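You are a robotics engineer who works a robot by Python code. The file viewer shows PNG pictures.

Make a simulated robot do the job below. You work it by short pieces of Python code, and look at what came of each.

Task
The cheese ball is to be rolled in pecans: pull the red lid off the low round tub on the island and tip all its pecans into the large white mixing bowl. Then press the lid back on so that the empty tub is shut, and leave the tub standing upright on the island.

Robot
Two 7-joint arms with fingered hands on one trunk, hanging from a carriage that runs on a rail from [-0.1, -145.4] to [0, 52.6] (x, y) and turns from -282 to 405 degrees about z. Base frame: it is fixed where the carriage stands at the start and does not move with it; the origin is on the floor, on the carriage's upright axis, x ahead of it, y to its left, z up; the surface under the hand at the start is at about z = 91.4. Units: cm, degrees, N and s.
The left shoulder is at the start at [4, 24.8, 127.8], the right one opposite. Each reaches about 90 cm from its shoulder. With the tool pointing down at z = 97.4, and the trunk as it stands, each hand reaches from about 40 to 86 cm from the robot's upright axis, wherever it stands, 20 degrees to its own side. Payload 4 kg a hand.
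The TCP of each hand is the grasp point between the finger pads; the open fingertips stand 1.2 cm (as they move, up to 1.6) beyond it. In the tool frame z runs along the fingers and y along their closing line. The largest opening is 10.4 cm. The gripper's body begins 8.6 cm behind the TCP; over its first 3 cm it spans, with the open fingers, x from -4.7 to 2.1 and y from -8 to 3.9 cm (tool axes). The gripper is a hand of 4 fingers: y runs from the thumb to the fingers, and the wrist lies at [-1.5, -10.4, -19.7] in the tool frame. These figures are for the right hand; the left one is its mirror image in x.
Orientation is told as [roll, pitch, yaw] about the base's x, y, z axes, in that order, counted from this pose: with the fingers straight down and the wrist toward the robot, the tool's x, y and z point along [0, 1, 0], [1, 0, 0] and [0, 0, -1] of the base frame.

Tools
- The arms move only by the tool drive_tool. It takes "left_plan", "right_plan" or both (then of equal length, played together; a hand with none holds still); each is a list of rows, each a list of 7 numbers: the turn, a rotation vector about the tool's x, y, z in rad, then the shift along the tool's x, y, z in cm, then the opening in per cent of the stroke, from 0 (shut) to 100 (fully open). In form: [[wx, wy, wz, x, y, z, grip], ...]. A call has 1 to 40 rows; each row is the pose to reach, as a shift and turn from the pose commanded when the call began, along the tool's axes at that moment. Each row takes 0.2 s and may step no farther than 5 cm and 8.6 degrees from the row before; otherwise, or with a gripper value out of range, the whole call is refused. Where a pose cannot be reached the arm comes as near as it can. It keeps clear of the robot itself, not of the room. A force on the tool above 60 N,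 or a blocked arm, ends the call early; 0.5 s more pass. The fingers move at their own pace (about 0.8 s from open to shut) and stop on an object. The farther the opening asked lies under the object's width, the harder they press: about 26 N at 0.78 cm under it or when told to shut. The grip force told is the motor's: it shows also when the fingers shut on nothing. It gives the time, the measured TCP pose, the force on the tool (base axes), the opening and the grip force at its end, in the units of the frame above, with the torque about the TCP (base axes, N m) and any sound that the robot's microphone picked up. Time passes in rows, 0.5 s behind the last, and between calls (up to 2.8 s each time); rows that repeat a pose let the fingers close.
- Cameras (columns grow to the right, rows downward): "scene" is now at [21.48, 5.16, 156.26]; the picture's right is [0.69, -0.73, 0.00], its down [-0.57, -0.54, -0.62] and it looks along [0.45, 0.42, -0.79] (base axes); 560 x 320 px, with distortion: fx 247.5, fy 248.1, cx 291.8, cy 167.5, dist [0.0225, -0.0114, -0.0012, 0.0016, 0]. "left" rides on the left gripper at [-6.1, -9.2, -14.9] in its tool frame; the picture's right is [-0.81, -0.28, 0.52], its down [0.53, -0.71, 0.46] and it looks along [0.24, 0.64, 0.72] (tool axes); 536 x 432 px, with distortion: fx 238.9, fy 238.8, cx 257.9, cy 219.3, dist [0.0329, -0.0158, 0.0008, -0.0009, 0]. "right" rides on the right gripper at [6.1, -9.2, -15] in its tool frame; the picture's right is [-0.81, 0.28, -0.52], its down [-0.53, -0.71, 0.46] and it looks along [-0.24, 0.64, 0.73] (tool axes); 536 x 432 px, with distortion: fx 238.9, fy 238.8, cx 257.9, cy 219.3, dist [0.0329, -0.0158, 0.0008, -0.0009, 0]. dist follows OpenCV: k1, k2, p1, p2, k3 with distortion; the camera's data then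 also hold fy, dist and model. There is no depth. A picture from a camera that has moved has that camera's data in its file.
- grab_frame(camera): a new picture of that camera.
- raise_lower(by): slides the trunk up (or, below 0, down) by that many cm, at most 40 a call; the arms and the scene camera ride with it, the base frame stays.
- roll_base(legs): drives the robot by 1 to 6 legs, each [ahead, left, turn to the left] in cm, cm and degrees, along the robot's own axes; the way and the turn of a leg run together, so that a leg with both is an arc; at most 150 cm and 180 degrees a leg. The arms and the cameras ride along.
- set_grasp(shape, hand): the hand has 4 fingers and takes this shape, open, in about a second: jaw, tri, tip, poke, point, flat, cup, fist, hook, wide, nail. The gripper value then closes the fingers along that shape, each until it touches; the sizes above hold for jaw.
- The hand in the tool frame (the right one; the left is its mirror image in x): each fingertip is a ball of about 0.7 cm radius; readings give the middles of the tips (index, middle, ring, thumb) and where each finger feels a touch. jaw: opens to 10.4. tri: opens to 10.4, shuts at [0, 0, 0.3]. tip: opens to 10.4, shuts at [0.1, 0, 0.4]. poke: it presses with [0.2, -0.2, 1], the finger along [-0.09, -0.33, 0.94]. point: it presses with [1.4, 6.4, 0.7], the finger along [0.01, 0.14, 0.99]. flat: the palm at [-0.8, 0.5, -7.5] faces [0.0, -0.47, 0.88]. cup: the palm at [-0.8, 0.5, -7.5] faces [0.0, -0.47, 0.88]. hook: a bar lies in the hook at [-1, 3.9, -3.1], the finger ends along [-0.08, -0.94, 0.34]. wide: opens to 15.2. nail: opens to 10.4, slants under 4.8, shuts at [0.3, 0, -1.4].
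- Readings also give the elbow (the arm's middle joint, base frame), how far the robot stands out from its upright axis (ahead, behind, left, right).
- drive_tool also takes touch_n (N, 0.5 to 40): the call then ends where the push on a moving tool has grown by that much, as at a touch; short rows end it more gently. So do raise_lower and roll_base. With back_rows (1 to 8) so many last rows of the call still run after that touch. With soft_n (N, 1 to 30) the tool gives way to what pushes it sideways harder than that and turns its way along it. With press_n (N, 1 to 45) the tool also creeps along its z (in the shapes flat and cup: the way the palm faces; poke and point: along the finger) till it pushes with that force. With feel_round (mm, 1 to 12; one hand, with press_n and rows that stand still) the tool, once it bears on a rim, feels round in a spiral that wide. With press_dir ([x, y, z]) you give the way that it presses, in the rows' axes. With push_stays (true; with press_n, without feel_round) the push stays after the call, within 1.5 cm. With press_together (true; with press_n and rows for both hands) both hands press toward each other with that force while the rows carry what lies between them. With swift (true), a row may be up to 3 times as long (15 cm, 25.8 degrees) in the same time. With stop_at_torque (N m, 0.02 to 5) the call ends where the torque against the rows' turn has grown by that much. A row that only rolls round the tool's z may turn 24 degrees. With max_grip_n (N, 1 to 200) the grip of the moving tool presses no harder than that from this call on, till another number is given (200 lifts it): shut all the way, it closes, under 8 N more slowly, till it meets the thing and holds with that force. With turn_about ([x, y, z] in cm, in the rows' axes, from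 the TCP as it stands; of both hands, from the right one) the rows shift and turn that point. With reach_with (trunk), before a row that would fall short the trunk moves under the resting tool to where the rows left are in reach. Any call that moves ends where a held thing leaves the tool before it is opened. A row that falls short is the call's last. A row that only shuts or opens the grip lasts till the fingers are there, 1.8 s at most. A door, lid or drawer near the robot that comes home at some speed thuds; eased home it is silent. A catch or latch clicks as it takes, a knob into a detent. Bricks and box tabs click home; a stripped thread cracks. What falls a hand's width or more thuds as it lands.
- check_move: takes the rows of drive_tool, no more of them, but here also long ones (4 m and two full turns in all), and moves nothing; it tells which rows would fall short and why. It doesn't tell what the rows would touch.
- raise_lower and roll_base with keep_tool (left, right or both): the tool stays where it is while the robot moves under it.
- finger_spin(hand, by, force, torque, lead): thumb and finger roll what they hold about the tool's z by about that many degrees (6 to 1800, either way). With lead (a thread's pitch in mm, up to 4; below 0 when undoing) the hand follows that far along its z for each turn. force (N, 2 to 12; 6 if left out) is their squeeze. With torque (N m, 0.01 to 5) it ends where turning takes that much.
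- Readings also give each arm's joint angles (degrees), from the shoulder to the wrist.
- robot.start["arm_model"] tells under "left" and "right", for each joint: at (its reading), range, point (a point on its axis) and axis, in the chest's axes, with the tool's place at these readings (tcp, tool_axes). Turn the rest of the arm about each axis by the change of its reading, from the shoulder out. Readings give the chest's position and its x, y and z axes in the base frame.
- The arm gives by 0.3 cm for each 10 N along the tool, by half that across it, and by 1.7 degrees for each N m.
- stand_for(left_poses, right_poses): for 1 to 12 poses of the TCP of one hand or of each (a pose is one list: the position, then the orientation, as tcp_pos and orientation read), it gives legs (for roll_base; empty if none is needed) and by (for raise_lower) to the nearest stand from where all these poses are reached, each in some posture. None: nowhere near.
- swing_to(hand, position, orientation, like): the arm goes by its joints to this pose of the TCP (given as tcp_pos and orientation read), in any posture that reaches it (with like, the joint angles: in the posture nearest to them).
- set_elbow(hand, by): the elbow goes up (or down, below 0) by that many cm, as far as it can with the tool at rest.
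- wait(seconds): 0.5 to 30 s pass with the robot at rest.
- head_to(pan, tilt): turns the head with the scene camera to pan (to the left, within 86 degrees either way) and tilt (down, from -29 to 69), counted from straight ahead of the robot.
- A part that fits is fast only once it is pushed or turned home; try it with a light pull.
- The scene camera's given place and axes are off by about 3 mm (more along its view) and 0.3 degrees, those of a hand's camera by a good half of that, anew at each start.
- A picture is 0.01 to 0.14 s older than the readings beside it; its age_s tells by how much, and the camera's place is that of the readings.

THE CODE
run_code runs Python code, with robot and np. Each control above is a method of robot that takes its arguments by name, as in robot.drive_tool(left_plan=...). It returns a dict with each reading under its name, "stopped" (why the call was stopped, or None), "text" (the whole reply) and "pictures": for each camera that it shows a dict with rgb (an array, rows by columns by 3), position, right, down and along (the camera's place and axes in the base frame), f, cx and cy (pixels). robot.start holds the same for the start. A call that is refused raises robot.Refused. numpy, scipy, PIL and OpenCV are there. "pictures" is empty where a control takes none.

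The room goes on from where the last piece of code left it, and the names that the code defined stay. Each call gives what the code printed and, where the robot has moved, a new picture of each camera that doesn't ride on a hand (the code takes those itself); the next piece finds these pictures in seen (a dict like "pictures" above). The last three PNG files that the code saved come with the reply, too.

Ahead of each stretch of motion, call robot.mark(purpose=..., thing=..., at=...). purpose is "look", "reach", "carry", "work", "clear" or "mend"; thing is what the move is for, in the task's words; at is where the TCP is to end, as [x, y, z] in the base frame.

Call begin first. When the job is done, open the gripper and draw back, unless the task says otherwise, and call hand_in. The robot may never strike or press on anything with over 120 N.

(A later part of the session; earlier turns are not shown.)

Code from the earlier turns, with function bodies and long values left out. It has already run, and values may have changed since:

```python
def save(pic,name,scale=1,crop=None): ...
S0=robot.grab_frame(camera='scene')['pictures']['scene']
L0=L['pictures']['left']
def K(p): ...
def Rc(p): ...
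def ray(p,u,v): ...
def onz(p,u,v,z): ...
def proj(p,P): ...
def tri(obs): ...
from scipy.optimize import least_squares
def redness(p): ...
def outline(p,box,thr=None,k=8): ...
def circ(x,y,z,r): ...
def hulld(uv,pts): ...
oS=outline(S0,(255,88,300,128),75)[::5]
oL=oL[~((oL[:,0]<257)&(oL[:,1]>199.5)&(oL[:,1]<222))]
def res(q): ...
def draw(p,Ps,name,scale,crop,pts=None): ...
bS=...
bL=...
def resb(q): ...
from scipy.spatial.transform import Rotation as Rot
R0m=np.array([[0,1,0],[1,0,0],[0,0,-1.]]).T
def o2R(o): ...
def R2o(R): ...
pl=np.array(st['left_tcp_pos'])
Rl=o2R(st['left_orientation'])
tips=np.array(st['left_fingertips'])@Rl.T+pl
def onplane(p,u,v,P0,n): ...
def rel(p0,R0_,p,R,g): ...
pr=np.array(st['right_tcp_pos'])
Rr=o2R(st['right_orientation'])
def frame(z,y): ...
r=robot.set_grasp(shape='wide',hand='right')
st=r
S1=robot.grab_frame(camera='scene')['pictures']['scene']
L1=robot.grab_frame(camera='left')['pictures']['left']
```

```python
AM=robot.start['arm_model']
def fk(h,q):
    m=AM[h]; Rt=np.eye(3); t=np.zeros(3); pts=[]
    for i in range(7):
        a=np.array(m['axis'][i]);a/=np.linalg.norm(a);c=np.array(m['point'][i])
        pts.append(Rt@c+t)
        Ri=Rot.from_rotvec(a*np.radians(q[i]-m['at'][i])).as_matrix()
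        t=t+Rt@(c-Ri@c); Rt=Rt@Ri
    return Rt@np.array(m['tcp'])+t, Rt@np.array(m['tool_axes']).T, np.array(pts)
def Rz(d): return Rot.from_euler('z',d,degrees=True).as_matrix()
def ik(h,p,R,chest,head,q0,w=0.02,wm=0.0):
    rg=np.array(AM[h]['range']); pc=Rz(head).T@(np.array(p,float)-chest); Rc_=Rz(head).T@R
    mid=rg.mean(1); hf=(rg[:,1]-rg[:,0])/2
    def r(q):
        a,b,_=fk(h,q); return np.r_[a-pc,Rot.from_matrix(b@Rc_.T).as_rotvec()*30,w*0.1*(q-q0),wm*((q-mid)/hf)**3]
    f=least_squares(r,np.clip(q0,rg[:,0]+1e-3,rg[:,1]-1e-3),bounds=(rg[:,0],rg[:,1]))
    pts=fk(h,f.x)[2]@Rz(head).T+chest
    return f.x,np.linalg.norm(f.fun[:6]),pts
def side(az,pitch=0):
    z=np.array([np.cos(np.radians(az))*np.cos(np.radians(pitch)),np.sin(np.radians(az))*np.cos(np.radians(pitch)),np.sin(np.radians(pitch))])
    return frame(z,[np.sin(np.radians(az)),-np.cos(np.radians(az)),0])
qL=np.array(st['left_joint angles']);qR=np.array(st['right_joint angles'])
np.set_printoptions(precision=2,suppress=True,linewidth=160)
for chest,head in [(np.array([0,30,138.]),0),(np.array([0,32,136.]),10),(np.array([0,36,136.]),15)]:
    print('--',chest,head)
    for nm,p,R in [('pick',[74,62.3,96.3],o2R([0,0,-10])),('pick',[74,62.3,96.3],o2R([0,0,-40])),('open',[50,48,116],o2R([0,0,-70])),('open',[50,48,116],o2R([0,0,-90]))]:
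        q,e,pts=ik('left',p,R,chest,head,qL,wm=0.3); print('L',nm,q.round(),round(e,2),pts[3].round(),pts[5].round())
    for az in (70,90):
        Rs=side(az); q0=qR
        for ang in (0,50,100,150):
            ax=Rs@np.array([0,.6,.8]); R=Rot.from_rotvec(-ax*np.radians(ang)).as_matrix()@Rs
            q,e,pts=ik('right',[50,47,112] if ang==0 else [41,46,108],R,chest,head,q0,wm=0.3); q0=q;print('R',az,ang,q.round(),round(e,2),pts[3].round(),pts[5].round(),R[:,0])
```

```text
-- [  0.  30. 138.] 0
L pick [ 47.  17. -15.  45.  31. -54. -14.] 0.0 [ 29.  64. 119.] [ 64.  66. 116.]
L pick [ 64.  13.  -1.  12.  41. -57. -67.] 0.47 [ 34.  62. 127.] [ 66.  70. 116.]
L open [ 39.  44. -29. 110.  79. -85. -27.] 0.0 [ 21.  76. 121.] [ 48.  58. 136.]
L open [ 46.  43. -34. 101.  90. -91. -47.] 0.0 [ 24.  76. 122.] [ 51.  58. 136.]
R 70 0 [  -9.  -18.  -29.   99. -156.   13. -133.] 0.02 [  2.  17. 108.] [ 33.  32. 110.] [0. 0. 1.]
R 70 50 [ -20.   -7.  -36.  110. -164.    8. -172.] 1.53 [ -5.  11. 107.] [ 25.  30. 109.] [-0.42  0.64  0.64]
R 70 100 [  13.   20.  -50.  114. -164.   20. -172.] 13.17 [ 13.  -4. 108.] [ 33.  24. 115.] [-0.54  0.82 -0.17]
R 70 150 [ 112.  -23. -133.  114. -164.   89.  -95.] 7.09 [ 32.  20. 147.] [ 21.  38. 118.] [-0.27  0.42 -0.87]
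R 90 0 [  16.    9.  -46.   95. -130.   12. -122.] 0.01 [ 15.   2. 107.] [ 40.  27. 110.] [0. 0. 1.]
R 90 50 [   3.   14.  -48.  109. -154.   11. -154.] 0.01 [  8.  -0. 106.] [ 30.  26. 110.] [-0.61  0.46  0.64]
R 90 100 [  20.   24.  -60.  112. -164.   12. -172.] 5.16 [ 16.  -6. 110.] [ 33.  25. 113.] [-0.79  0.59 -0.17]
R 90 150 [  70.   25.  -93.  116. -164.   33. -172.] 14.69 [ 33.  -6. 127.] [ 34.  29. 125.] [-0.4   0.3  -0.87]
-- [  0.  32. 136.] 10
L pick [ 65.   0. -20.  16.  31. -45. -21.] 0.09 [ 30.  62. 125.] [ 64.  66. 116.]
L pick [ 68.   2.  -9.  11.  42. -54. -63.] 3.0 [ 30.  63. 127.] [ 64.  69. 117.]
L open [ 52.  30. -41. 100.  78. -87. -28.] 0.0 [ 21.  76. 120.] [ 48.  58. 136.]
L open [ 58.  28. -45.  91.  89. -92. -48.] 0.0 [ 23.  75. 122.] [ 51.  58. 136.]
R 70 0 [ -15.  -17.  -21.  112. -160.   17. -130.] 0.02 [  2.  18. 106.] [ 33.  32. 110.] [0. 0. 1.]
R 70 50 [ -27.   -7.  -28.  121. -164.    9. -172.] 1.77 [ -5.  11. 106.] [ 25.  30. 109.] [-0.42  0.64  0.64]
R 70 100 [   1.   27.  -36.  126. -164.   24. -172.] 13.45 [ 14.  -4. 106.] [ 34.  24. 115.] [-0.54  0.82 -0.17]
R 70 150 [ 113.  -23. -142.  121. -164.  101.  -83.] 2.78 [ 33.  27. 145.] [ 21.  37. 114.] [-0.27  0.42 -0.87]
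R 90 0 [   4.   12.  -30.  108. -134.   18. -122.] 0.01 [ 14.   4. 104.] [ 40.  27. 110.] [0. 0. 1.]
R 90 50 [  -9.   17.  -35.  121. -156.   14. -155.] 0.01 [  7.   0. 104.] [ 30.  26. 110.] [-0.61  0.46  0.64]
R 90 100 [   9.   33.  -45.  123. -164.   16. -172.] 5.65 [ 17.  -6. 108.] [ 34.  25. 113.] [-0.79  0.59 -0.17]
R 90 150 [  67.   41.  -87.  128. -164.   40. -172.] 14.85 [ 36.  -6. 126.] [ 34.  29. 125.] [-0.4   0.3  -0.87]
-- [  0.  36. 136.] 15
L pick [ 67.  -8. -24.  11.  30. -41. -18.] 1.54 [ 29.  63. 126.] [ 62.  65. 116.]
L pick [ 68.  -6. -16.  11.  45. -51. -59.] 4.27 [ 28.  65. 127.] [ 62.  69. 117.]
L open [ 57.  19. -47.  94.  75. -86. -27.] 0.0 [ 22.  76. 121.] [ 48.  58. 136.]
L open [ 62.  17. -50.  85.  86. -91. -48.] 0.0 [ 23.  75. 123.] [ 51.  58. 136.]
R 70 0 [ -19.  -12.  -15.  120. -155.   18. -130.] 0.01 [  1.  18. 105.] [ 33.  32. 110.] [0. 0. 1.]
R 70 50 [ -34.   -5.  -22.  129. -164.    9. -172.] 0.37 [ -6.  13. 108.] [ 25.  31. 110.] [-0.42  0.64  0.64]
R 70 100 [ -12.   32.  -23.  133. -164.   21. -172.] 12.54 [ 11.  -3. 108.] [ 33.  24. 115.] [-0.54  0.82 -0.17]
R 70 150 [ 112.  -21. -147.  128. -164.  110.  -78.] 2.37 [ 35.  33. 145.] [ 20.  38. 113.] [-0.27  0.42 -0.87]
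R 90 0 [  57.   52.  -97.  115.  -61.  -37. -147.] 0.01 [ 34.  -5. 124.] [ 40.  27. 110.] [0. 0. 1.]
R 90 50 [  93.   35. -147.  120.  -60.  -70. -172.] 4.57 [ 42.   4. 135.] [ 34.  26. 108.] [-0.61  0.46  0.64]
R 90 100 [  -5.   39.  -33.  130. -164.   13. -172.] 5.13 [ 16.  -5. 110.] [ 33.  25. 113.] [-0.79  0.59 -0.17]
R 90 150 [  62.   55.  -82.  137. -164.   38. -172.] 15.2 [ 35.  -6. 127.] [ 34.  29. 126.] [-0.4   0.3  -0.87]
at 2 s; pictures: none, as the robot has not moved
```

```python
from scipy.spatial.transform import Slerp
def interp(ws,ds=3.0,da=6.0):
    out=[]
    for (p0,Ra),(p1,Rb) in zip(ws[:-1],ws[1:]):
        p0=np.array(p0,float);p1=np.array(p1,float)
        rv=Rot.from_matrix(Rb@Ra.T).as_rotvec()
        n=int(max(1,np.ceil(np.linalg.norm(p1-p0)/ds),np.ceil(np.degrees(np.linalg.norm(rv))/da)))
        for i in range(1,n+1): out.append((p0+(p1-p0)*i/n,Rot.from_rotvec(rv*i/n).as_matrix()@Ra))
    return out
def pourR(Rs,phi,tilt,yaw):
    d=Rs@np.array([0,-np.sin(np.radians(phi)),np.cos(np.radians(phi))]); ax=np.cross([0,0,1.],d)
    return Rz(yaw)@Rot.from_rotvec(ax*np.radians(tilt)).as_matrix()@Rs
chest=np.array([0,32,138.9]); off=chest-np.array(st['chest position'])
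for az,phi,yw in ((80,25,-50),(80,35,-30),(65,30,-30)):
    Rs=side(az)
    ws=[(pr+off,Rr),(np.array([52,47,124])-Rs[:,2]*10,Rs),([52,47,124],Rs)]
    for t in (40,80,115,145): ws.append(([41,46,108] if t>40 else [42,46,114],pourR(Rs,phi,t,yw*t/145)))
    q=qR.copy(); print('az',az,phi,yw)
    for k in range(1,len(ws)):
        for p,Rm in interp(ws[k-1:k+1],8,15): q,e,pts=ik('right',p,Rm,chest,0,q,wm=0.1)
        print(q.round(),round(e,2),'elbow',pts[3].round(),'wrist',pts[5].round(),'cam',(p+Rm@[6.1,-9.2,-15]).round(),'axis',Rm[:,0])
    rows=[rel(pr,Rr,np.array(p)-off,Rm,100) for p,Rm in ws[1:]]
    print(robot.check_move(right_plan=rows)['text'])
ws=[([74,62.3,106],o2R([0,0,0])),([74,62.3,96],o2R([0,0,0])),([72,62,106],o2R([0,0,-10])),([52,48,127],o2R([0,0,-90])),([55,62,138],o2R([0,0,-70]))]
print(robot.check_move(left_plan=[rel(pl,Rl,np.array(p)-off,Rm,100) for p,Rm in ws])['text'])
```

```text
az 80 25 -50
[  14.   24.  -38.  121. -164.   26.  -76.] 0.0 elbow [ 14.  -4. 110.] wrist [ 37.  20. 123.] cam [ 39.  24. 130.] axis [-0.  0.  1.]
[  11.   -2.  -35.  110. -164.   30.  -99.] 0.0 elbow [ 13.  10. 108.] wrist [ 38.  29. 123.] cam [ 40.  34. 130.] axis [0. 0. 1.]
[ -32.  -23.  -29.  122. -164.   27. -172.] 7.01 elbow [ -9.  21. 113.] wrist [ 25.  29. 116.] cam [ 27.  42. 125.] axis [-0.01  0.64  0.77]
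[ -23.   -7.  -23.  119. -164.   30. -172.] 23.53 elbow [ -6.  13. 108.] wrist [ 28.  23. 111.] cam [ 28.  53. 119.] axis [0.21 0.96 0.17]
[  86.  -23. -114.   81. -130.  115.  -68.] 2.84 elbow [ 33.  22. 136.] wrist [ 28.  55. 122.] cam [ 32.  61. 114.] axis [ 0.38  0.82 -0.42]
[  90.  -23. -118.   73. -115.  115.  -88.] 10.73 elbow [ 33.  22. 137.] wrist [ 33.  54. 122.] cam [ 36.  64. 109.] axis [ 0.33  0.47 -0.82]
right hand would fall short: row 3, 4, 5, 6 (row 3: the arm would meet the robot's body; short by 12.5 cm and 38.0 degrees; no clear posture reaches the last pose from here; with reach_with the robot looks for a place from which the rows are in reach)
right fingertips at the last pose, as now bent (base frame): [[48.9, 13.6, 99.3], [48.2, 12.6, 100.5], [47.5, 12.1, 102.0], [33.2, 17.2, 95.8]]
az 80 35 -30
[  14.   24.  -38.  121. -164.   26.  -76.] 0.0 elbow [ 14.  -4. 110.] wrist [ 37.  20. 123.] cam [ 39.  24. 130.] axis [-0.  0.  1.]
[  11.   -2.  -35.  110. -164.   30.  -99.] 0.0 elbow [ 13.  10. 108.] wrist [ 38.  29. 123.] cam [ 40.  34. 130.] axis [0. 0. 1.]
[ -27.  -21.  -30.  121. -164.   30. -172.] 3.39 elbow [ -7.  20. 111.] wrist [ 27.  29. 117.] cam [ 27.  40. 123.] axis [-0.18  0.62  0.77]
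[ -12.    3.  -30.  118. -164.   31. -172.] 16.72 elbow [  0.   7. 107.] wrist [ 30.  24. 113.] cam [ 24.  48. 116.] axis [-0.14  0.97  0.17]
[  86.  -20. -121.   97. -154.  111.  -75.] 0.0 elbow [ 34.  21. 135.] wrist [ 21.  49. 118.] cam [ 25.  54. 112.] axis [-0.02  0.91 -0.42]
[  77.  -23. -119.   82. -159.  115. -110.] 3.39 elbow [ 32.  22. 131.] wrist [ 24.  53. 116.] cam [ 26.  57. 107.] axis [ 0.05  0.57 -0.82]
right hand would fall short: row 3, 4, 5, 6 (row 3: the arm would meet the robot's body; short by 11.7 cm and 35.0 degrees; no clear posture reaches the last pose from here; it does with the tool turned by [13.0, 6.0, 5.0] degrees about the base axes; with reach_with the robot looks for a place from which the rows are in reach)
right fingertips at the last pose, as now bent (base frame): [[47.2, 18.7, 99.9], [47.2, 17.4, 101.1], [46.8, 16.6, 102.6], [33.0, 11.8, 95.0]]
az 65 30 -30
[ -19.  -22.  -24.  128. -164.   34. -131.] 0.0 elbow [ -3.  21. 110.] wrist [ 30.  24. 122.] cam [ 33.  28. 130.] axis [-0. -0.  1.]
[  -6.  -23.  -26.  110. -164.   25. -128.] 2.97 elbow [  3.  21. 109.] wrist [ 35.  31. 120.] cam [ 37.  37. 130.] axis [0. 0. 1.]
[ -35.  -23.  -31.  119. -164.   14. -172.] 8.43 elbow [-11.  21. 113.] wrist [ 23.  31. 113.] cam [ 26.  44. 124.] axis [0.04 0.64 0.77]
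[ -23.   -6.  -24.  117. -164.   23. -172.] 23.54 elbow [ -6.  12. 108.] wrist [ 27.  24. 110.] cam [ 27.  54. 117.] axis [0.2  0.96 0.17]
[  85.  -23. -117.   84. -137.  115.  -70.] 2.3 elbow [ 33.  22. 135.] wrist [ 25.  53. 120.] cam [ 29.  60. 113.] axis [ 0.29  0.86 -0.42]
[  85.  -23. -118.   77. -133.  115.  -97.] 8.83 elbow [ 33.  22. 135.] wrist [ 30.  54. 120.] cam [ 31.  62. 108.] axis [ 0.24  0.52 -0.82]
right hand would fall short: row 1, 2, 3, 4, 5, 6 (row 1: joint 5 at its end (1 is at the shoulder); short by 8.5 cm and 24.0 degrees; no clear posture reaches the last pose from here; it does with the tool turned by [29.0, 0.0, 9.0] degrees about the base axes; with reach_with the robot looks for a place from which the rows are in reach)
right fingertips at the last pose, as now bent (base frame): [[48.6, 15.6, 99.6], [48.2, 14.5, 100.8], [47.5, 13.8, 102.3], [32.7, 15.2, 95.4]]
every row is in reach
left fingertips at the last pose, as now bent (base frame): [[57.0, 21.9, 128.4], [58.7, 22.4, 128.2], [60.3, 22.9, 128.6], [52.0, 37.6, 128.4]]
at 2 s; pictures: scene
```

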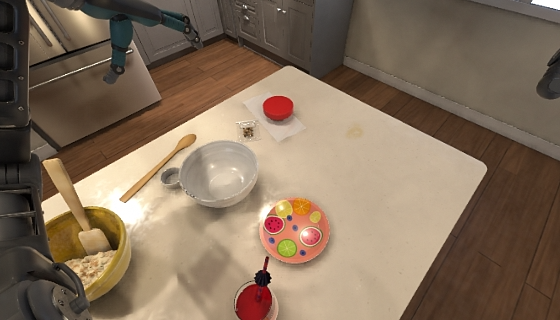

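```python
import time
def pourS(az,pitch,roll):
    Rs=side(az); a=Rs@np.array([0,.6,.8]); lat=np.cross([0,0,1.],a)
    return Rot.from_rotvec(lat*np.radians(pitch)).as_matrix()@Rot.from_rotvec(a*np.radians(roll)).as_matrix()@Rs
for y0,zc in ((30,138.9),(25,136.9)):
  chest=np.array([0,y0,zc]); off=chest-np.array(st['chest position'])
  for az in (105,120):
    Rs=side(az); C=np.array([48,50,124.])
    ws=[(pr+off,Rr),(C-Rs[:,2]*12,Rs),(C,Rs)]
    for t in (40,80,120,160): ws.append(([36,49,108] if t>40 else [37,49,113],pourS(az,30 if t>40 else 15,t)))
    q=qR.copy(); print('----',y0,zc,'az',az)
    for k in range(1,len(ws)):
        for p,Rm in interp(ws[k-1:k+1],8,15): q,e,pts=ik('right',p,Rm,chest,0,q,wm=0.1)
        print(q.round(),round(e,2),'elbow',pts[3].round(),'wrist',pts[5].round(),'cam',(p+Rm@[6.1,-9.2,-15]).round(),'axis',Rm[:,0])
    t0=time.time()
    print(robot.check_move(right_plan=[rel(pr,Rr,np.array(p)-off,Rm,100) for p,Rm in ws[1:]])['text'].split('\n')[0],time.time()-t0)
  ws=[([74,62.3,108],o2R([0,0,0])),([74,62.3,96],o2R([0,0,0])),([72,62,106],o2R([0,0,-10])),([48,50,127],o2R([0,0,-65])),([55,62,138],o2R([0,0,-65]))]
  print('left',robot.check_move(left_plan=[rel(pl,Rl,np.array(p)-off,Rm,100) for p,Rm in ws])['text'].split('\n')[0])
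```

```text
---- 30 138.9 az 105
[  73.   40.  -96.  104. -115.  -13.  -82.] 0.0 elbow [ 30. -13. 131.] wrist [ 46.  17. 123.] cam [ 46.  22. 130.] axis [-0.  0.  1.]
[  46.   20.  -66.  100. -128.   11.  -92.] 0.0 elbow [ 28.  -3. 118.] wrist [ 43.  28. 123.] cam [ 43.  33. 130.] axis [0. 0. 1.]
[   7.   13.  -51.  114. -144.   36.  -71.] 0.0 elbow [ 10.   0. 107.] wrist [ 30.  28. 115.] cam [ 36.  32. 121.] axis [ 0.67 -0.06  0.74]
[  -3.    4.  -47.  116. -157.   55.  -34.] 0.0 elbow [  4.   5. 106.] wrist [ 27.  30. 116.] cam [ 36.  32. 116.] axis [ 0.95 -0.29  0.15]
[  -5.    2.  -49.  118. -161.   56.    7.] 0.0 elbow [  3.   6. 106.] wrist [ 26.  31. 117.] cam [ 34.  31. 113.] axis [ 0.71 -0.55 -0.43]
[  -2.    0.  -51.  118. -164.   59.   51.] 0.0 elbow [  5.   7. 106.] wrist [ 25.  33. 119.] cam [ 30.  32. 111.] axis [ 0.14 -0.56 -0.81]
right hand would fall short: row 6 (row 6: joint 2, 5 at its end (1 is at the shoulder); short by 0.3 cm and 60.0 degrees; another posture of the arm reaches the last pose; with reach_with the robot looks for a place from which the rows are in reach) 0.9449396133422852
---- 30 138.9 az 120
[  42.   19.  -45.   83.  -62.   45. -162.] 0.0 elbow [ 27.  -3. 117.] wrist [ 55.  17. 122.] cam [ 54.  22. 130.] axis [ 0. -0.  1.]
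[  40.   11.  -52.   88.  -76.   34. -151.] 0.0 elbow [ 26.   1. 115.] wrist [ 49.  28. 122.] cam [ 48.  32. 130.] axis [0. 0. 1.]
[  29.   22.  -63.  107. -109.   30.  -86.] 0.0 elbow [ 20.  -5. 112.] wrist [ 36.  27. 115.] cam [ 40.  33. 121.] axis [0.66 0.12 0.74]
[  19.   18.  -58.  111. -131.   49.  -35.] 0.0 elbow [ 16.  -2. 110.] wrist [ 33.  28. 116.] cam [ 40.  33. 116.] axis [ 0.99 -0.03  0.15]
[  14.   14.  -55.  114. -136.   54.    4.] 0.0 elbow [ 13.  -0. 108.] wrist [ 31.  29. 117.] cam [ 38.  31. 113.] axis [ 0.83 -0.35 -0.43]
[  13.   10.  -54.  115. -139.   58.   46.] 0.0 elbow [ 13.   2. 108.] wrist [ 30.  31. 119.] cam [ 34.  31. 111.] axis [ 0.28 -0.51 -0.81]
right hand would fall short: row 6 (row 6: joint 2, 5 at its end (1 is at the shoulder); short by 0.2 cm and 88.0 degrees; another posture of the arm reaches the last pose; with reach_with the robot looks for a place from which the rows are in reach) 0.7637267112731934
left every row is in reach
---- 25 136.9 az 105
[  64.   33.  -82.  102. -115.   -2.  -87.] 0.0 elbow [ 30. -15. 125.] wrist [ 46.  17. 123.] cam [ 46.  22. 130.] axis [-0.  0.  1.]
[  45.   10.  -63.   95. -133.   16.  -91.] 0.0 elbow [ 28.  -3. 115.] wrist [ 43.  28. 123.] cam [ 43.  33. 130.] axis [0. 0. 1.]
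[   9.    4.  -53.  110. -151.   39.  -68.] 0.0 elbow [ 11.   0. 105.] wrist [ 30.  28. 115.] cam [ 36.  32. 121.] axis [ 0.67 -0.06  0.74]
[   3.   -1.  -53.  111. -163.   55.  -26.] 0.0 elbow [  7.   3. 105.] wrist [ 27.  30. 116.] cam [ 36.  32. 116.] axis [ 0.95 -0.29  0.15]
[  21.    8.  -69.  112. -164.   52.   39.] 0.35 elbow [ 17.  -1. 107.] wrist [ 26.  31. 117.] cam [ 34.  31. 113.] axis [ 0.71 -0.55 -0.43]
[  36.    8.  -79.  112. -164.   52.   96.] 0.31 elbow [ 24.  -1. 111.] wrist [ 26.  33. 119.] cam [ 30.  32. 111.] axis [ 0.14 -0.56 -0.81]
right hand would fall short: row 5, 6 (row 5: joint 5 at its end (1 is at the shoulder); short by 0.1 cm and 7.0 degrees; another posture of the arm reaches the last pose; with reach_with the robot looks for a place from which the rows are in reach) 0.829167366027832
---- 25 136.9 az 120
[  46.   14.  -48.   81.  -65.   41. -158.] 0.0 elbow [ 28.  -5. 116.] wrist [ 55.  17. 122.] cam [ 54.  22. 130.] axis [ 0. -0.  1.]
[  46.    6.  -57.   84.  -77.   29. -148.] 0.0 elbow [ 29.  -0. 116.] wrist [ 49.  28. 122.] cam [ 48.  32. 130.] axis [0. 0. 1.]
[  32.   14.  -65.  103. -118.   31.  -77.] 0.0 elbow [ 22.  -5. 110.] wrist [ 36.  27. 115.] cam [ 40.  33. 121.] axis [0.66 0.12 0.74]
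[  23.   10.  -62.  107. -136.   50.  -29.] 0.0 elbow [ 18.  -3. 108.] wrist [ 33.  28. 116.] cam [ 40.  33. 116.] axis [ 0.99 -0.03  0.15]
[  20.    7.  -60.  109. -141.   54.   11.] 0.0 elbow [ 16.  -1. 107.] wrist [ 31.  29. 117.] cam [ 38.  31. 113.] axis [ 0.83 -0.35 -0.43]
[  20.    4.  -60.  110. -143.   57.   54.] 0.0 elbow [ 17.   0. 107.] wrist [ 30.  31. 119.] cam [ 34.  31. 111.] axis [ 0.28 -0.51 -0.81]
right hand would fall short: row 6 (row 6: joint 2, 5 at its end (1 is at the shoulder); short by 0.2 cm and 80.0 degrees; another posture of the arm reaches the last pose; with reach_with the robot looks for a place from which the rows are in reach) 0.7254235744476318
left left hand would fall short: row 1, 2, 3 (row 1: joint 1, 2 at its end (1 is at the shoulder); short by 2.1 cm and 0.0 degrees; another posture of the arm reaches the last pose; with reach_with the robot looks for a place from which the rows are in reach)
at 2 s; pictures: scene
```

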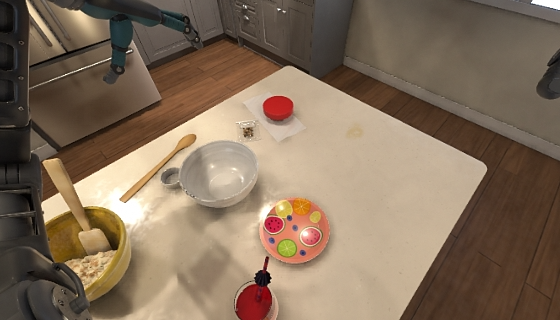

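```python
def sideL(az,pitch=0):
    z=np.array([np.cos(np.radians(az))*np.cos(np.radians(pitch)),np.sin(np.radians(az))*np.cos(np.radians(pitch)),np.sin(np.radians(pitch))])
    return frame(z,[-np.sin(np.radians(az)),np.cos(np.radians(az)),0])
def pourL(az,pitch,roll):
    Rs=sideL(az); a=Rs@np.array([0,.6,.8]); lat=np.cross([0,0,1.],a)
    return Rot.from_rotvec(lat*np.radians(pitch)).as_matrix()@Rot.from_rotvec(a*np.radians(roll)).as_matrix()@Rs
c0=np.array(st['chest position'])
def virt(p,Rm,chest,head): return Rz(head).T@(np.array(p,float)-chest)+c0, Rz(head).T@Rm
for y0,zc,head in ((52,138.9,15),(52,138.9,25),(45,138.9,30),(38,138.9,45)):
  chest=np.array([0,y0,zc])
  for az in (-75,-95):
    Rs=sideL(az); C=np.array([48,57,122.])
    ws=[(chest+Rz(head)@(pl-c0),Rz(head)@Rl),(C-Rs[:,2]*12,Rs),(C,Rs)]
    for t in (40,80,120,160): ws.append(([42,53,108] if t>40 else [43,54,113],pourL(az,25 if t>40 else 12,t)))
    q=qL.copy(); print('----',y0,zc,head,'az',az)
    for k in range(1,len(ws)):
        for p,Rm in interp(ws[k-1:k+1],8,15): q,e,pts=ik('left',p,Rm,chest,head,q,wm=0.1)
        if k in (2,4,6): print(q.round(),round(e,2),'elbow',pts[3].round(),'wrist',pts[5].round(),'cam',(p+Rm@[-6.1,-9.2,-15]).round(),'axis',-Rm[:,0])
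    print(robot.check_move(left_plan=[rel(pl,Rl,*virt(p,Rm,chest,head),100) for p,Rm in ws[1:]])['text'].split('\n')[0])
  for yw in (20,50):
    ws=[([74,62.3,108],o2R([0,0,yw])),([74,62.3,96],o2R([0,0,yw])),([72,62,106],o2R([0,0,yw+10])),([48,57,125],o2R([0,0,90])),([53,42,135],o2R([0,0,90]))]
    print('right',yw,robot.check_move(right_plan=[rel(pr,Rr,*virt(p,Rm,chest,head),100) for p,Rm in ws])['text'].split('\n')[0])
```

```text
---- 52 138.9 15 az -75
[  5.  11. -28. 118.  51. -32.  58.] 0.0 elbow [  2.  83. 107.] wrist [ 33.  73. 120.] cam [ 35.  69. 128.] axis [-0. -0.  1.]
[ 19.  25. -55. 123.  17. -46.  25.] 0.0 elbow [  6.  91. 111.] wrist [ 29.  66. 120.] cam [ 27.  58. 118.] axis [-0.55 -0.82  0.16]
[ 40.  30. -80. 125.   1. -47. -21.] 0.0 elbow [ 13.  95. 116.] wrist [ 25.  62. 120.] cam [ 26.  61. 111.] axis [-0.52 -0.02 -0.85]
every row is in reach
---- 52 138.9 15 az -95
[ 19.  19. -31. 106.  91. -41.  34.] 0.0 elbow [  8.  89. 110.] wrist [ 39.  78. 120.] cam [ 40.  73. 128.] axis [-0. -0.  1.]
[ 26.  28. -53. 115.  56. -42.  -8.] 0.0 elbow [  8.  93. 113.] wrist [ 34.  70. 120.] cam [ 29.  63. 118.] axis [-0.8  -0.58  0.16]
[ 41.  35. -75. 121.  41. -31. -61.] 0.0 elbow [ 12.  98. 118.] wrist [ 30.  68. 120.] cam [ 29.  66. 111.] axis [-0.5   0.16 -0.85]
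every row is in reach
right 20 right hand would fall short: row 4, 5 (row 4: joint 7 at its end (1 is at the shoulder); short by 12.6 cm and 24.0 degrees; another posture of the arm reaches the last pose; with reach_with the robot looks for a place from which the rows are in reach)
right 50 right hand would fall short: row 1, 2, 3, 4, 5 (row 1: joint 7 at its end (1 is at the shoulder); short by 3.7 cm and 2.0 degrees; another posture of the arm reaches the last pose; with reach_with the robot looks for a place from which the rows are in reach)
---- 52 138.9 25 az -75
[ 15.  10. -40. 110.  56. -30.  57.] 0.0 elbow [  1.  84. 108.] wrist [ 33.  73. 120.] cam [ 35.  69. 128.] axis [-0. -0.  1.]
[ 30.  20. -66. 115.  22. -43.  26.] 0.0 elbow [  5.  91. 112.] wrist [ 29.  66. 120.] cam [ 27.  58. 118.] axis [-0.55 -0.82  0.16]
[ 50.  22. -90. 118.   6. -42. -19.] 0.0 elbow [ 11.  95. 119.] wrist [ 25.  62. 120.] cam [ 26.  61. 111.] axis [-0.52 -0.02 -0.85]
every row is in reach
---- 52 138.9 25 az -95
[-66. 147.  46. 117.  85.  29.  98.] 10.32 elbow [ 11. 102. 149.] wrist [ 32.  82. 129.] cam [ 40.  73. 128.] axis [-0. -0.  1.]
[-66. 147.  46. 127. 115.  11. -14.] 13.22 elbow [ 11. 102. 149.] wrist [ 27.  78. 128.] cam [ 29.  63. 118.] axis [-0.8  -0.58  0.16]
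[-66. 147.  46. 131. 113.  11. -93.] 13.27 elbow [ 11. 102. 149.] wrist [ 25.  77. 128.] cam [ 29.  66. 111.] axis [-0.5   0.16 -0.85]
left hand would fall short: row 1, 2, 3, 4, 5, 6 (row 1: joint 1, 5 at its end (1 is at the shoulder); short by 17.1 cm and 26.0 degrees; another posture of the arm reaches the last pose; with reach_with the robot looks for a place from which the rows are in reach)
right 20 right hand would fall short: row 4, 5 (row 4: joint 7 at its end (1 is at the shoulder); short by 9.8 cm and 19.0 degrees; another posture of the arm reaches the last pose; with reach_with the robot looks for a place from which the rows are in reach)
right 50 right hand would fall short: row 2, 3, 4, 5 (row 2: joint 7 at its end (1 is at the shoulder); short by 7.4 cm and 0.0 degrees; another posture of the arm reaches the last pose; with reach_with the robot looks for a place from which the rows are in reach)
---- 45 138.9 30 az -75
[-66. 147.  44. 119. 112.  32.  74.] 8.34 elbow [  6.  96. 148.] wrist [ 28.  77. 127.] cam [ 35.  69. 128.] axis [-0. -0.  1.]
[-66. 147.  45. 129. 148.  19. -40.] 11.21 elbow [  6.  96. 148.] wrist [ 24.  73. 127.] cam [ 27.  58. 118.] axis [-0.55 -0.82  0.16]
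[ -66.  147.   45.  133.  148.   20. -121.] 12.15 elbow [  6.  96. 148.] wrist [ 22.  72. 127.] cam [ 26.  61. 111.] axis [-0.52 -0.02 -0.85]
every row is in reach
---- 45 138.9 30 az -95
[-66. 147.  45. 112.  70.  32. 112.] 10.12 elbow [  6.  96. 148.] wrist [ 31.  81. 128.] cam [ 40.  73. 128.] axis [-0. -0.  1.]
[-66. 147.  45. 123.  78.  11.  20.] 11.63 elbow [  6.  96. 148.] wrist [ 26.  76. 127.] cam [ 29.  63. 118.] axis [-0.8  -0.58  0.16]
[-66. 147.  44. 127.  79.  11. -62.] 11.17 elbow [  6.  96. 148.] wrist [ 24.  74. 127.] cam [ 29.  66. 111.] axis [-0.5   0.16 -0.85]
every row is in reach
right 20 right hand would fall short: row 4, 5 (row 4: joint 7 at its end (1 is at the shoulder); short by 5.2 cm and 11.0 degrees; another posture of the arm reaches the last pose; with reach_with the robot looks for a place from which the rows are in reach)
right 50 right hand would fall short: row 3, 4, 5 (row 3: joint 7 at its end (1 is at the shoulder); short by 8.3 cm and 9.0 degrees; another posture of the arm reaches the last pose; with reach_with the robot looks for a place from which the rows are in reach)
---- 38 138.9 45 az -75
[-66. 147.  50. 117.  89.  24.  96.] 14.26 elbow [ -7.  88. 149.] wrist [ 21.  76. 131.] cam [ 35.  69. 128.] axis [-0. -0.  1.]
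[-66. 147.  48. 125. 114.  10. -12.] 15.31 elbow [ -7.  89. 149.] wrist [ 17.  72. 129.] cam [ 27.  58. 118.] axis [-0.55 -0.82  0.16]
[-66. 147.  48. 129. 109.   9. -87.] 15.25 elbow [ -7.  89. 149.] wrist [ 16.  71. 129.] cam [ 26.  61. 111.] axis [-0.52 -0.02 -0.85]
every row is in reach
---- 38 138.9 45 az -95
[-66. 147.  64. 115. 164. -10.  22.] 20.82 elbow [ -7.  88. 149.] wrist [ 24.  74. 139.] cam [ 40.  73. 128.] axis [-0. -0.  1.]
[-66. 147.  54. 123. 164.  -9. -69.] 17.56 elbow [ -7.  88. 149.] wrist [ 20.  72. 132.] cam [ 29.  63. 118.] axis [-0.8  -0.58  0.16]
[ -66.  147.   53.  126.  164.  -10. -149.] 16.33 elbow [ -7.  88. 149.] wrist [ 18.  71. 132.] cam [ 29.  66. 111.] axis [-0.5   0.16 -0.85]
left hand would fall short: row 1, 2, 3, 4, 5, 6 (row 1: joint 1, 5 at its end (1 is at the shoulder); short by 23.7 cm and 34.0 degrees; another posture of the arm reaches the last pose; with reach_with the robot looks for a place from which the rows are in reach)
right 20 right hand would fall short: row 5 (row 5: joint 7 at its end (1 is at the shoulder); short by 15.0 cm and 2.0 degrees; another posture of the arm reaches the last pose; with reach_with the robot looks for a place from which the rows are in reach)
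right 50 right hand would fall short: row 5 (row 5: joint 7 at its end (1 is at the shoulder); short by 15.0 cm and 2.0 degrees; another posture of the arm reaches the last pose; with reach_with the robot looks for a place from which the rows are in reach)
at 2 s; pictures: scene
```

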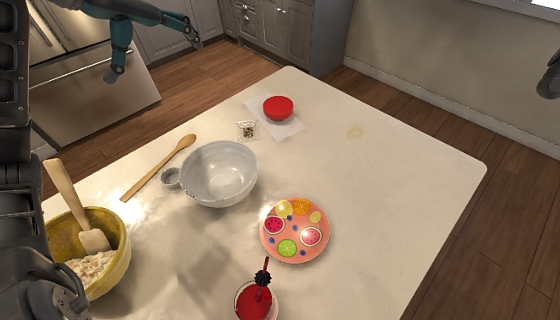

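```python
Mi=np.diag([1,-1,1.]);Mx=np.diag([-1,1,1.])
chest=np.array([0,38,138.9])
for az in (85,100):
    Rs=side(az); C=np.array([50,48,124.])
    ws=[(C-Rs[:,2]*12,Rs),(C,Rs)]
    for t in (40,80,120,160): ws.append(([42,48,108] if t>40 else [43,47,113],pourS(az,25 if t>40 else 12,-t)))
    q=np.array([40,35,-60,110,60,-30,60.]); print('az',az)
    q,e,pts=ik('right',*ws[0],chest,0,q,wm=0.0); qpre=q.copy(); print(q.round(),e,pts[3].round())
    for k in range(1,len(ws)):
        for p,Rm in interp(ws[k-1:k+1],8,15): q,e,pts=ik('right',p,Rm,chest,0,q,wm=0.1)
        print(q.round(),round(e,2),'elbow',pts[3].round(),'wrist',pts[5].round(),'cam',(p+Rm@[6.1,-9.2,-15]).round(),'axis',Rm[:,0])
    print(robot.check_move(left_plan=[rel(pl,Rl,Mi@(np.array(p)-chest)+c0,Mi@Rm@Mx,100) for p,Rm in ws])['text'].split('\n')[0])
    a=fk('right',qR)[0];b=fk('right',qpre)[0]
    for s in np.linspace(0,1,9):
        p,Rm,pts=fk('right',qR+(qpre-qR)*s); d=(b-a)/np.linalg.norm(b-a); t=np.clip((p-a)@d,0,np.linalg.norm(b-a))
        print('  ',(p+chest).round(),round(np.linalg.norm(p-a-d*t)),end='')
    print()
```

```text
az 85
[  9.  35. -28. 125.  51. -21.  78.] 0.0010351920778158639 [ 11.  -4. 112.]
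[ 13.  12. -35. 116.  30. -29.  80.] 0.0 elbow [ 13.   8. 108.] wrist [ 38.  29. 123.] cam [ 40.  34. 130.] axis [0. 0. 1.]
[ 10.  25. -46. 124.  12. -33.  64.] 0.0 elbow [ 11.   1. 109.] wrist [ 31.  29. 119.] cam [ 30.  37. 122.] axis [-0.37  0.55  0.75]
[ 26.  27. -62. 122.   8. -47.  42.] 0.0 elbow [ 19.   1. 113.] wrist [ 31.  33. 120.] cam [ 28.  41. 118.] axis [-0.68  0.71  0.16]
[ 38.  29. -75. 123.   2. -50.  17.] 0.0 elbow [ 23.   0. 116.] wrist [ 29.  35. 121.] cam [ 26.  40. 114.] axis [-0.79  0.42 -0.45]
[ 47.  28. -87. 123.  -4. -52.  -9.] 0.0 elbow [ 26.   1. 119.] wrist [ 27.  36. 120.] cam [ 27.  37. 111.] axis [-0.52 -0.07 -0.85]
every row is in reach
   [ 52.  41. 156.] 0   [ 48.  50. 150.] 10   [ 43.  54. 151.] 16   [ 43.  53. 154.] 15   [ 48.  49. 155.] 9   [ 53.  44. 150.] 5   [ 56.  40. 142.] 5   [ 54.  38. 132.] 4   [ 49.  36. 124.] 0
az 100
[ 21.  33. -29. 109.  99. -32.  36.] 0.0014942070170268688 [ 16.  -3. 114.]
[ 24.  20. -39. 109.  71. -28.  55.] 0.0 elbow [ 19.   4. 111.] wrist [ 43.  27. 123.] cam [ 44.  32. 130.] axis [0. 0. 1.]
[ 20.  31. -48. 117.  51. -27.  35.] 0.0 elbow [ 16.  -1. 112.] wrist [ 37.  26. 119.] cam [ 33.  34. 122.] axis [-0.5   0.43  0.75]
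[ 31.  30. -61. 117.  36. -38.  17.] 0.0 elbow [ 20.  -1. 114.] wrist [ 35.  30. 120.] cam [ 30.  37. 118.] axis [-0.85  0.51  0.16]
[ 40.  33. -72. 120.  27. -36.  -6.] 0.0 elbow [ 23.  -2. 117.] wrist [ 33.  32. 121.] cam [ 29.  36. 114.] axis [-0.87  0.2  -0.45]
[ 47.  34. -83. 122.  16. -35. -30.] 0.0 elbow [ 25.  -2. 120.] wrist [ 31.  32. 120.] cam [ 31.  34. 111.] axis [-0.48 -0.2  -0.85]
every row is in reach
   [ 52.  41. 156.] 0   [ 46.  50. 152.] 11   [ 41.  54. 156.] 16   [ 44.  51. 162.] 14   [ 54.  45. 163.] 8   [ 63.  40. 155.] 11   [ 66.  37. 142.] 14   [ 61.  37. 130.] 9   [ 52.  36. 124.] 0
at 2 s; pictures: scene
```

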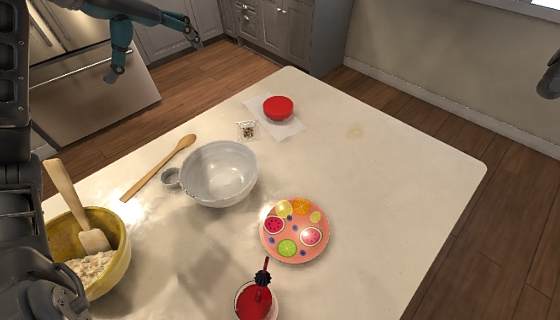

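```python
def show(r,keys=None):
    global st; st=r
    print('stopped:',r['stopped'])
    for l in r['text'].split('\n'):
        if not any(l.startswith(k) for k in ('chest axes','stands out','trunk travel','left_shape','right_shape')): print(l)
robot.mark(purpose='reach',thing='red lid of the tub',at=[74,62.3,96])
r=robot.raise_lower(by=11); print(r['stopped'])
Sa=robot.grab_frame(camera='scene')['pictures']['scene']
r=robot.roll_base(legs=[[0,38,0]]); print(r['stopped'])
r=robot.head_to(pan=15,tilt=60); show(r)
S2=robot.grab_frame(camera='scene')['pictures']['scene']; L2=robot.grab_frame(camera='left')['pictures']['left']; R2=robot.grab_frame(camera='right')['pictures']['right']
save(S2,'s.png',3); save(L2,'l.png',2); save(R2,'r.png',2)
```

```text
None
None
stopped: None
time_s: 7.7
left_tcp_pos: [35.32, 91.33, 142.28]
left_orientation: [0.0, 0.0, 0.5]
left_wrist_force: [0.0, -1.2, 0.6]
left_wrist_torque: [-0.02, -0.01, -0.01]
left_width: 15.19
left_gripper_force: 0.1
left_fingertips: [[-0.57, 8.23, -1.51], [1.17, 8.41, -1.28], [2.9, 8.44, -1.63], [0.09, -8.27, -1.5]]
left_joint angles: [-4.3, 75.9, 58.0, 111.7, 85.7, -108.4, 10.1]
left_elbow: [4.53, 95.51, 132.8]
right_tcp_pos: [51.57, 41.9, 156.42]
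right_orientation: [0.1, 0.1, 0.6]
right_wrist_force: [0.4, 0.1, -0.6]
right_wrist_torque: [0.03, 0.01, -0.04]
right_width: 15.22
right_gripper_force: 0.0
right_fingertips: [[0.55, 8.24, -1.4], [-1.12, 8.28, -1.35], [-2.78, 8.37, -1.66], [-0.03, -8.34, -1.54]]
right_joint angles: [123.9, 8.2, -72.9, 70.1, -98.7, 104.5, -119.6]
right_elbow: [30.93, 11.88, 157.47]
robot x, y, heading: [0.2, 38.72, 0.4]
chest position: [0.15, 38.58, 138.71]
head pan, tilt: [15.2, 59.9]
at 8 s; pictures: scene, s.png, l.png, r.png
```

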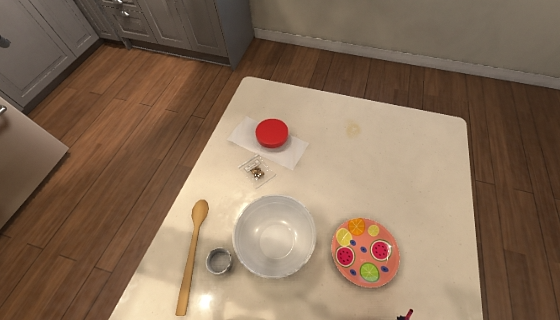

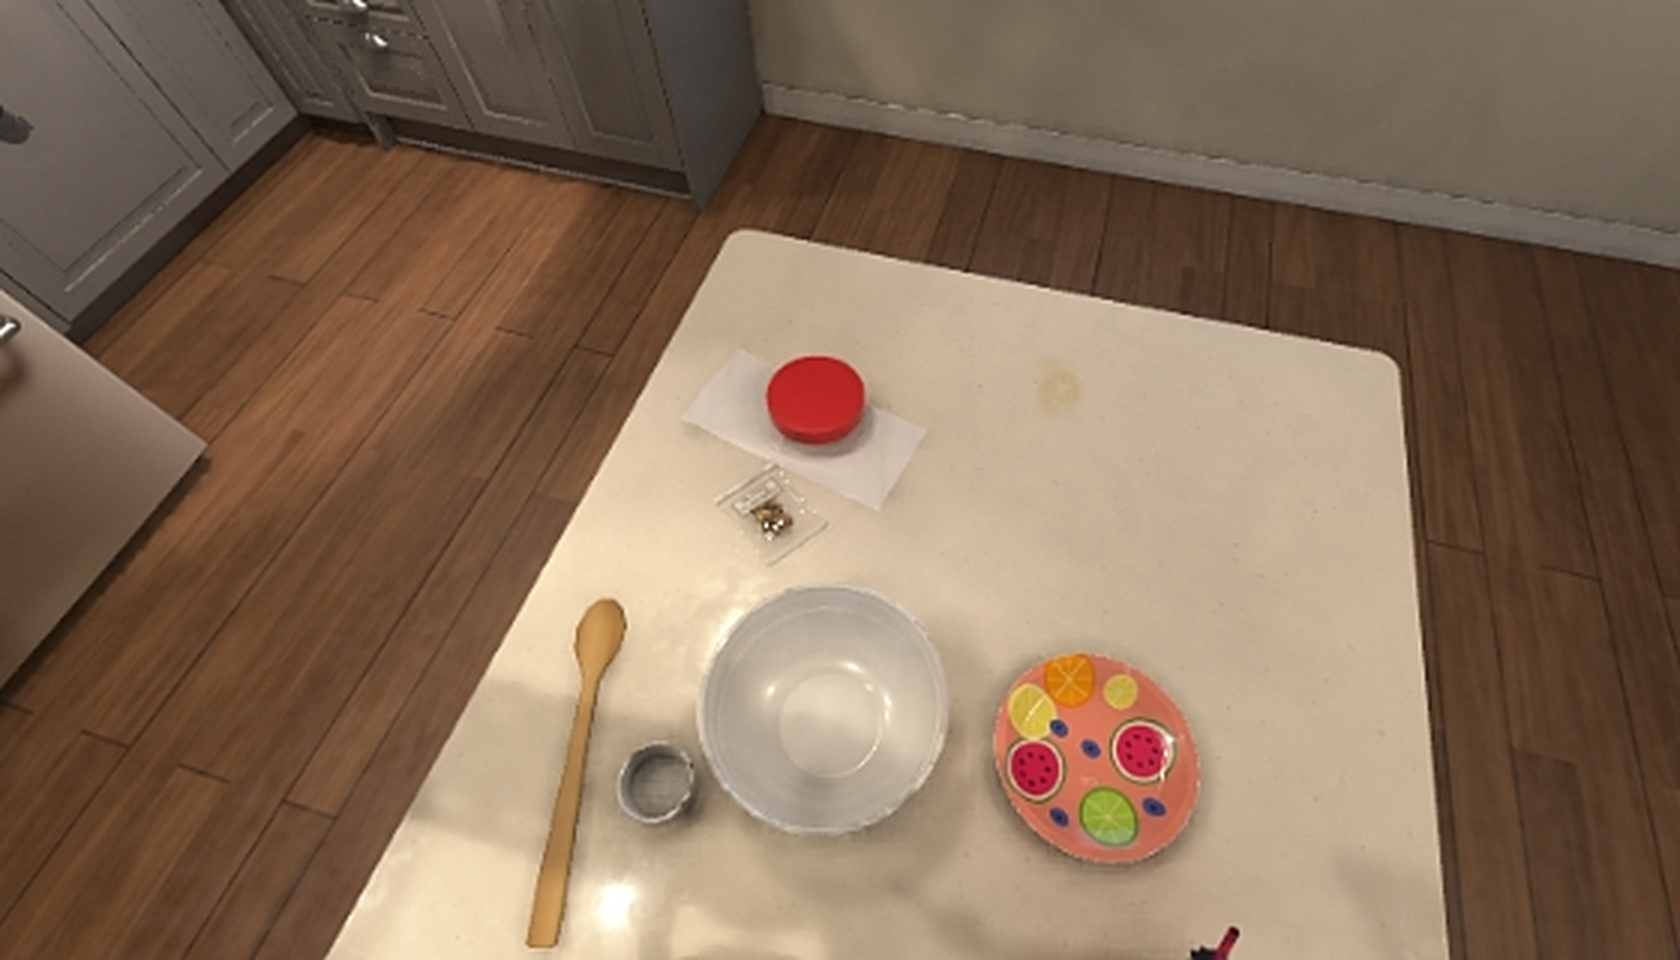

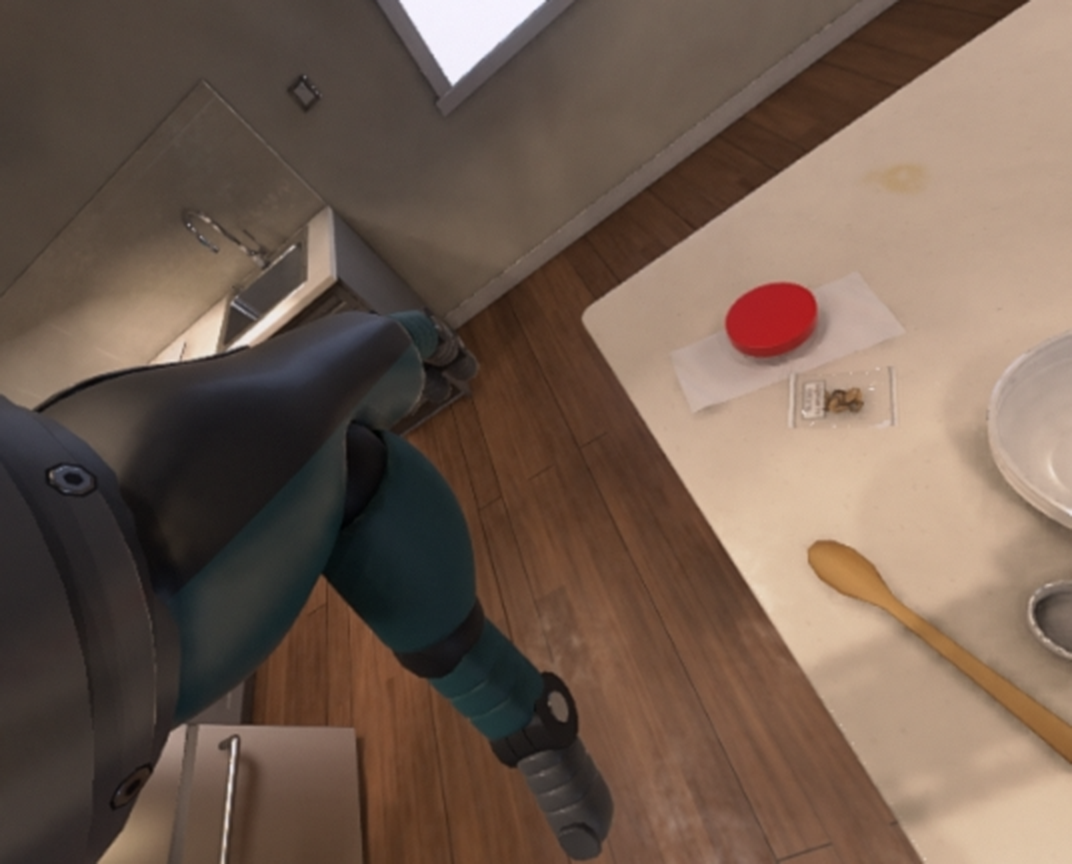

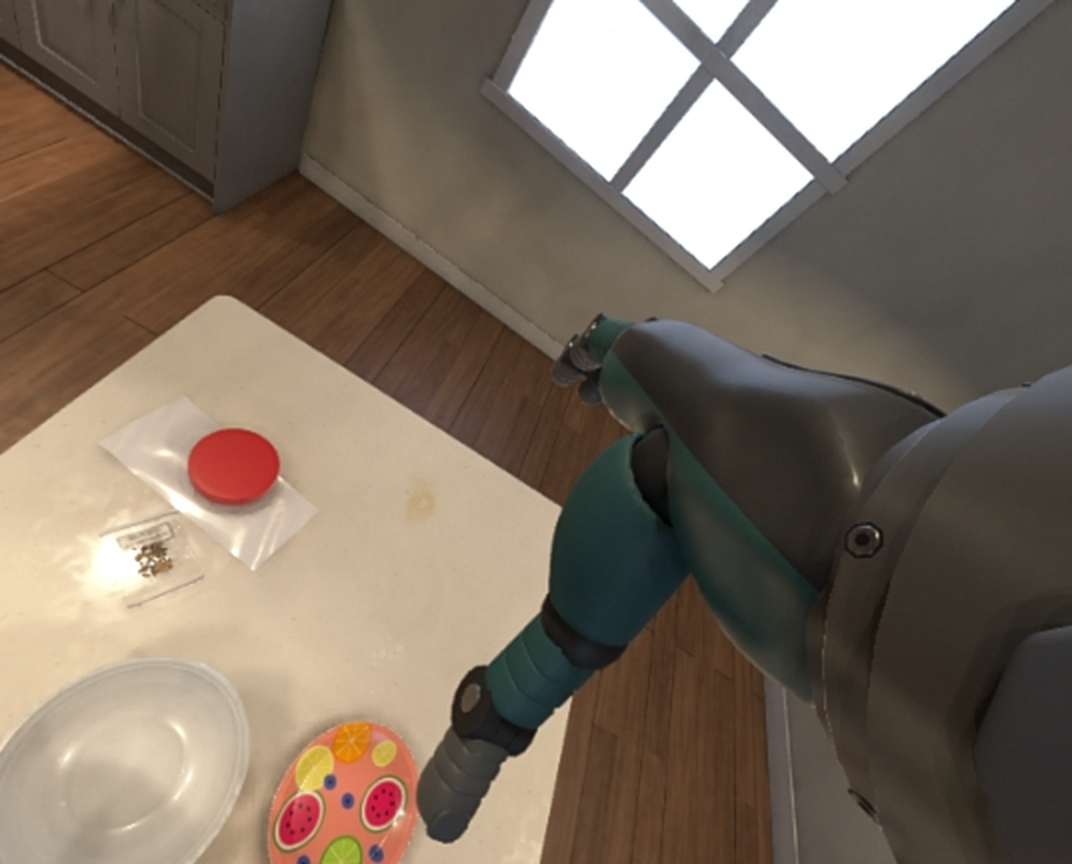

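```python
def autoout(p,P,half=32,thr=80):
    u,v=proj(p,P)[0].round().astype(int); H,W=p['rgb'].shape[:2]
    return outline(p,(max(0,u-half),max(0,v-half),min(W,u+half),min(H,v+half)),thr)[::5]
views=[(p,autoout(p,[74.5,62.8,95],28,80)) for p in (S0,Sa,S2,L1,L2,R2)]
def fitlid(views,q0,free=True):
    def res(q):
        P=np.r_[circ(q[0],q[1],q[2],q[3]),circ(q[0],q[1],q[2]-q[4],q[3])]
        return np.concatenate([hulld(proj(p,P),o) for p,o in views])
    f=least_squares(res,q0,loss='soft_l1',f_scale=0.5); return f.x,np.std(f.fun)
for idx in ((0,1,2,3,4,5),(3,4),(0,1,2),(3,4,5)):
    print(idx,fitlid([views[i] for i in idx],[74,62,96,5.6,2]))
q=fitlid(views,[74,62,96,5.6,2])[0]
print('paper corners',tri([(S0,305.5,127.5),(L0,298.5,191),(S2,308.5,143),(L2,429,136),(R2,158.5,255.5)]))
print(tri([(S0,278.5,141),(L0,307,226.5),(S2,293,169.5),(L2,452.5,164.5),(R2,126.5,285)]))
print(tri([(S0,242.5,102.3),(S2,227,139),(L2,346,206),(R2,49.5,221.5)]))
print('straw top',tri([(S0,267,257),(S2,411,310)]))
bS2=np.array([(699,712),(715,655),(765,603),(828,585),(895,603),(935,650),(948,710),(930,770),(880,820),(825,833),(760,815),(715,770)])/3-.33
def resb(q):
    P=circ(*q); return np.r_[hulld(proj(S0,P),bS),hulld(proj(L0,P),bL),hulld(proj(S2,P),bS2)]
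print('bowl',least_squares(resb,[38,50,100,11]).x)
Ps=[circ(q[0],q[1],q[2],q[3]),circ(q[0],q[1],q[2]-q[4],q[3])]
draw(S2,Ps,'s.png',12,(240,105,310,165)); draw(L2,Ps,'l.png',12,(350,130,420,195)); draw(R2,Ps,'r.png',12,(82,200,152,265))
```

```text
(0, 1, 2, 3, 4, 5) (array([74.85, 63.14, 95.6 ,  5.75,  2.08]), np.float64(0.5188419138071294))
(3, 4) (array([74.58, 63.31, 96.04,  5.74,  2.02]), np.float64(0.25036484729762715))
(0, 1, 2) (array([74.58, 62.68, 95.96,  5.74,  2.13]), np.float64(0.2348509914493429))
(3, 4, 5) (array([74.6 , 63.22, 95.96,  5.71,  2.05]), np.float64(0.3546532229752747))
paper corners (array([75.86, 49.38, 91.5 ]), [np.float64(0.14357658296328374), np.float64(0.23213464097299477), np.float64(0.3572583284572271), np.float64(0.1463184433321908), np.float64(0.20639013617921045)])
(array([63.71, 52.04, 91.36]), [np.float64(0.38096440916750207), np.float64(0.5242959924028922), np.float64(0.49075309795763045), np.float64(0.11549263273879293), np.float64(0.3243479826857904)])
(array([69.79, 79.24, 90.9 ]), [np.float64(0.07350960110617068), np.float64(0.16940781149335793), np.float64(0.19653759087638048), np.float64(0.24214495377037917)])
straw top (array([ 29.15,  18.63, 111.23]), [np.float64(0.0958333664078232), np.float64(0.09583336640782615)])
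bowl [ 38.98  50.21 100.24  11.03]
at 8 s; pictures: s.png, l.png, r.png
```

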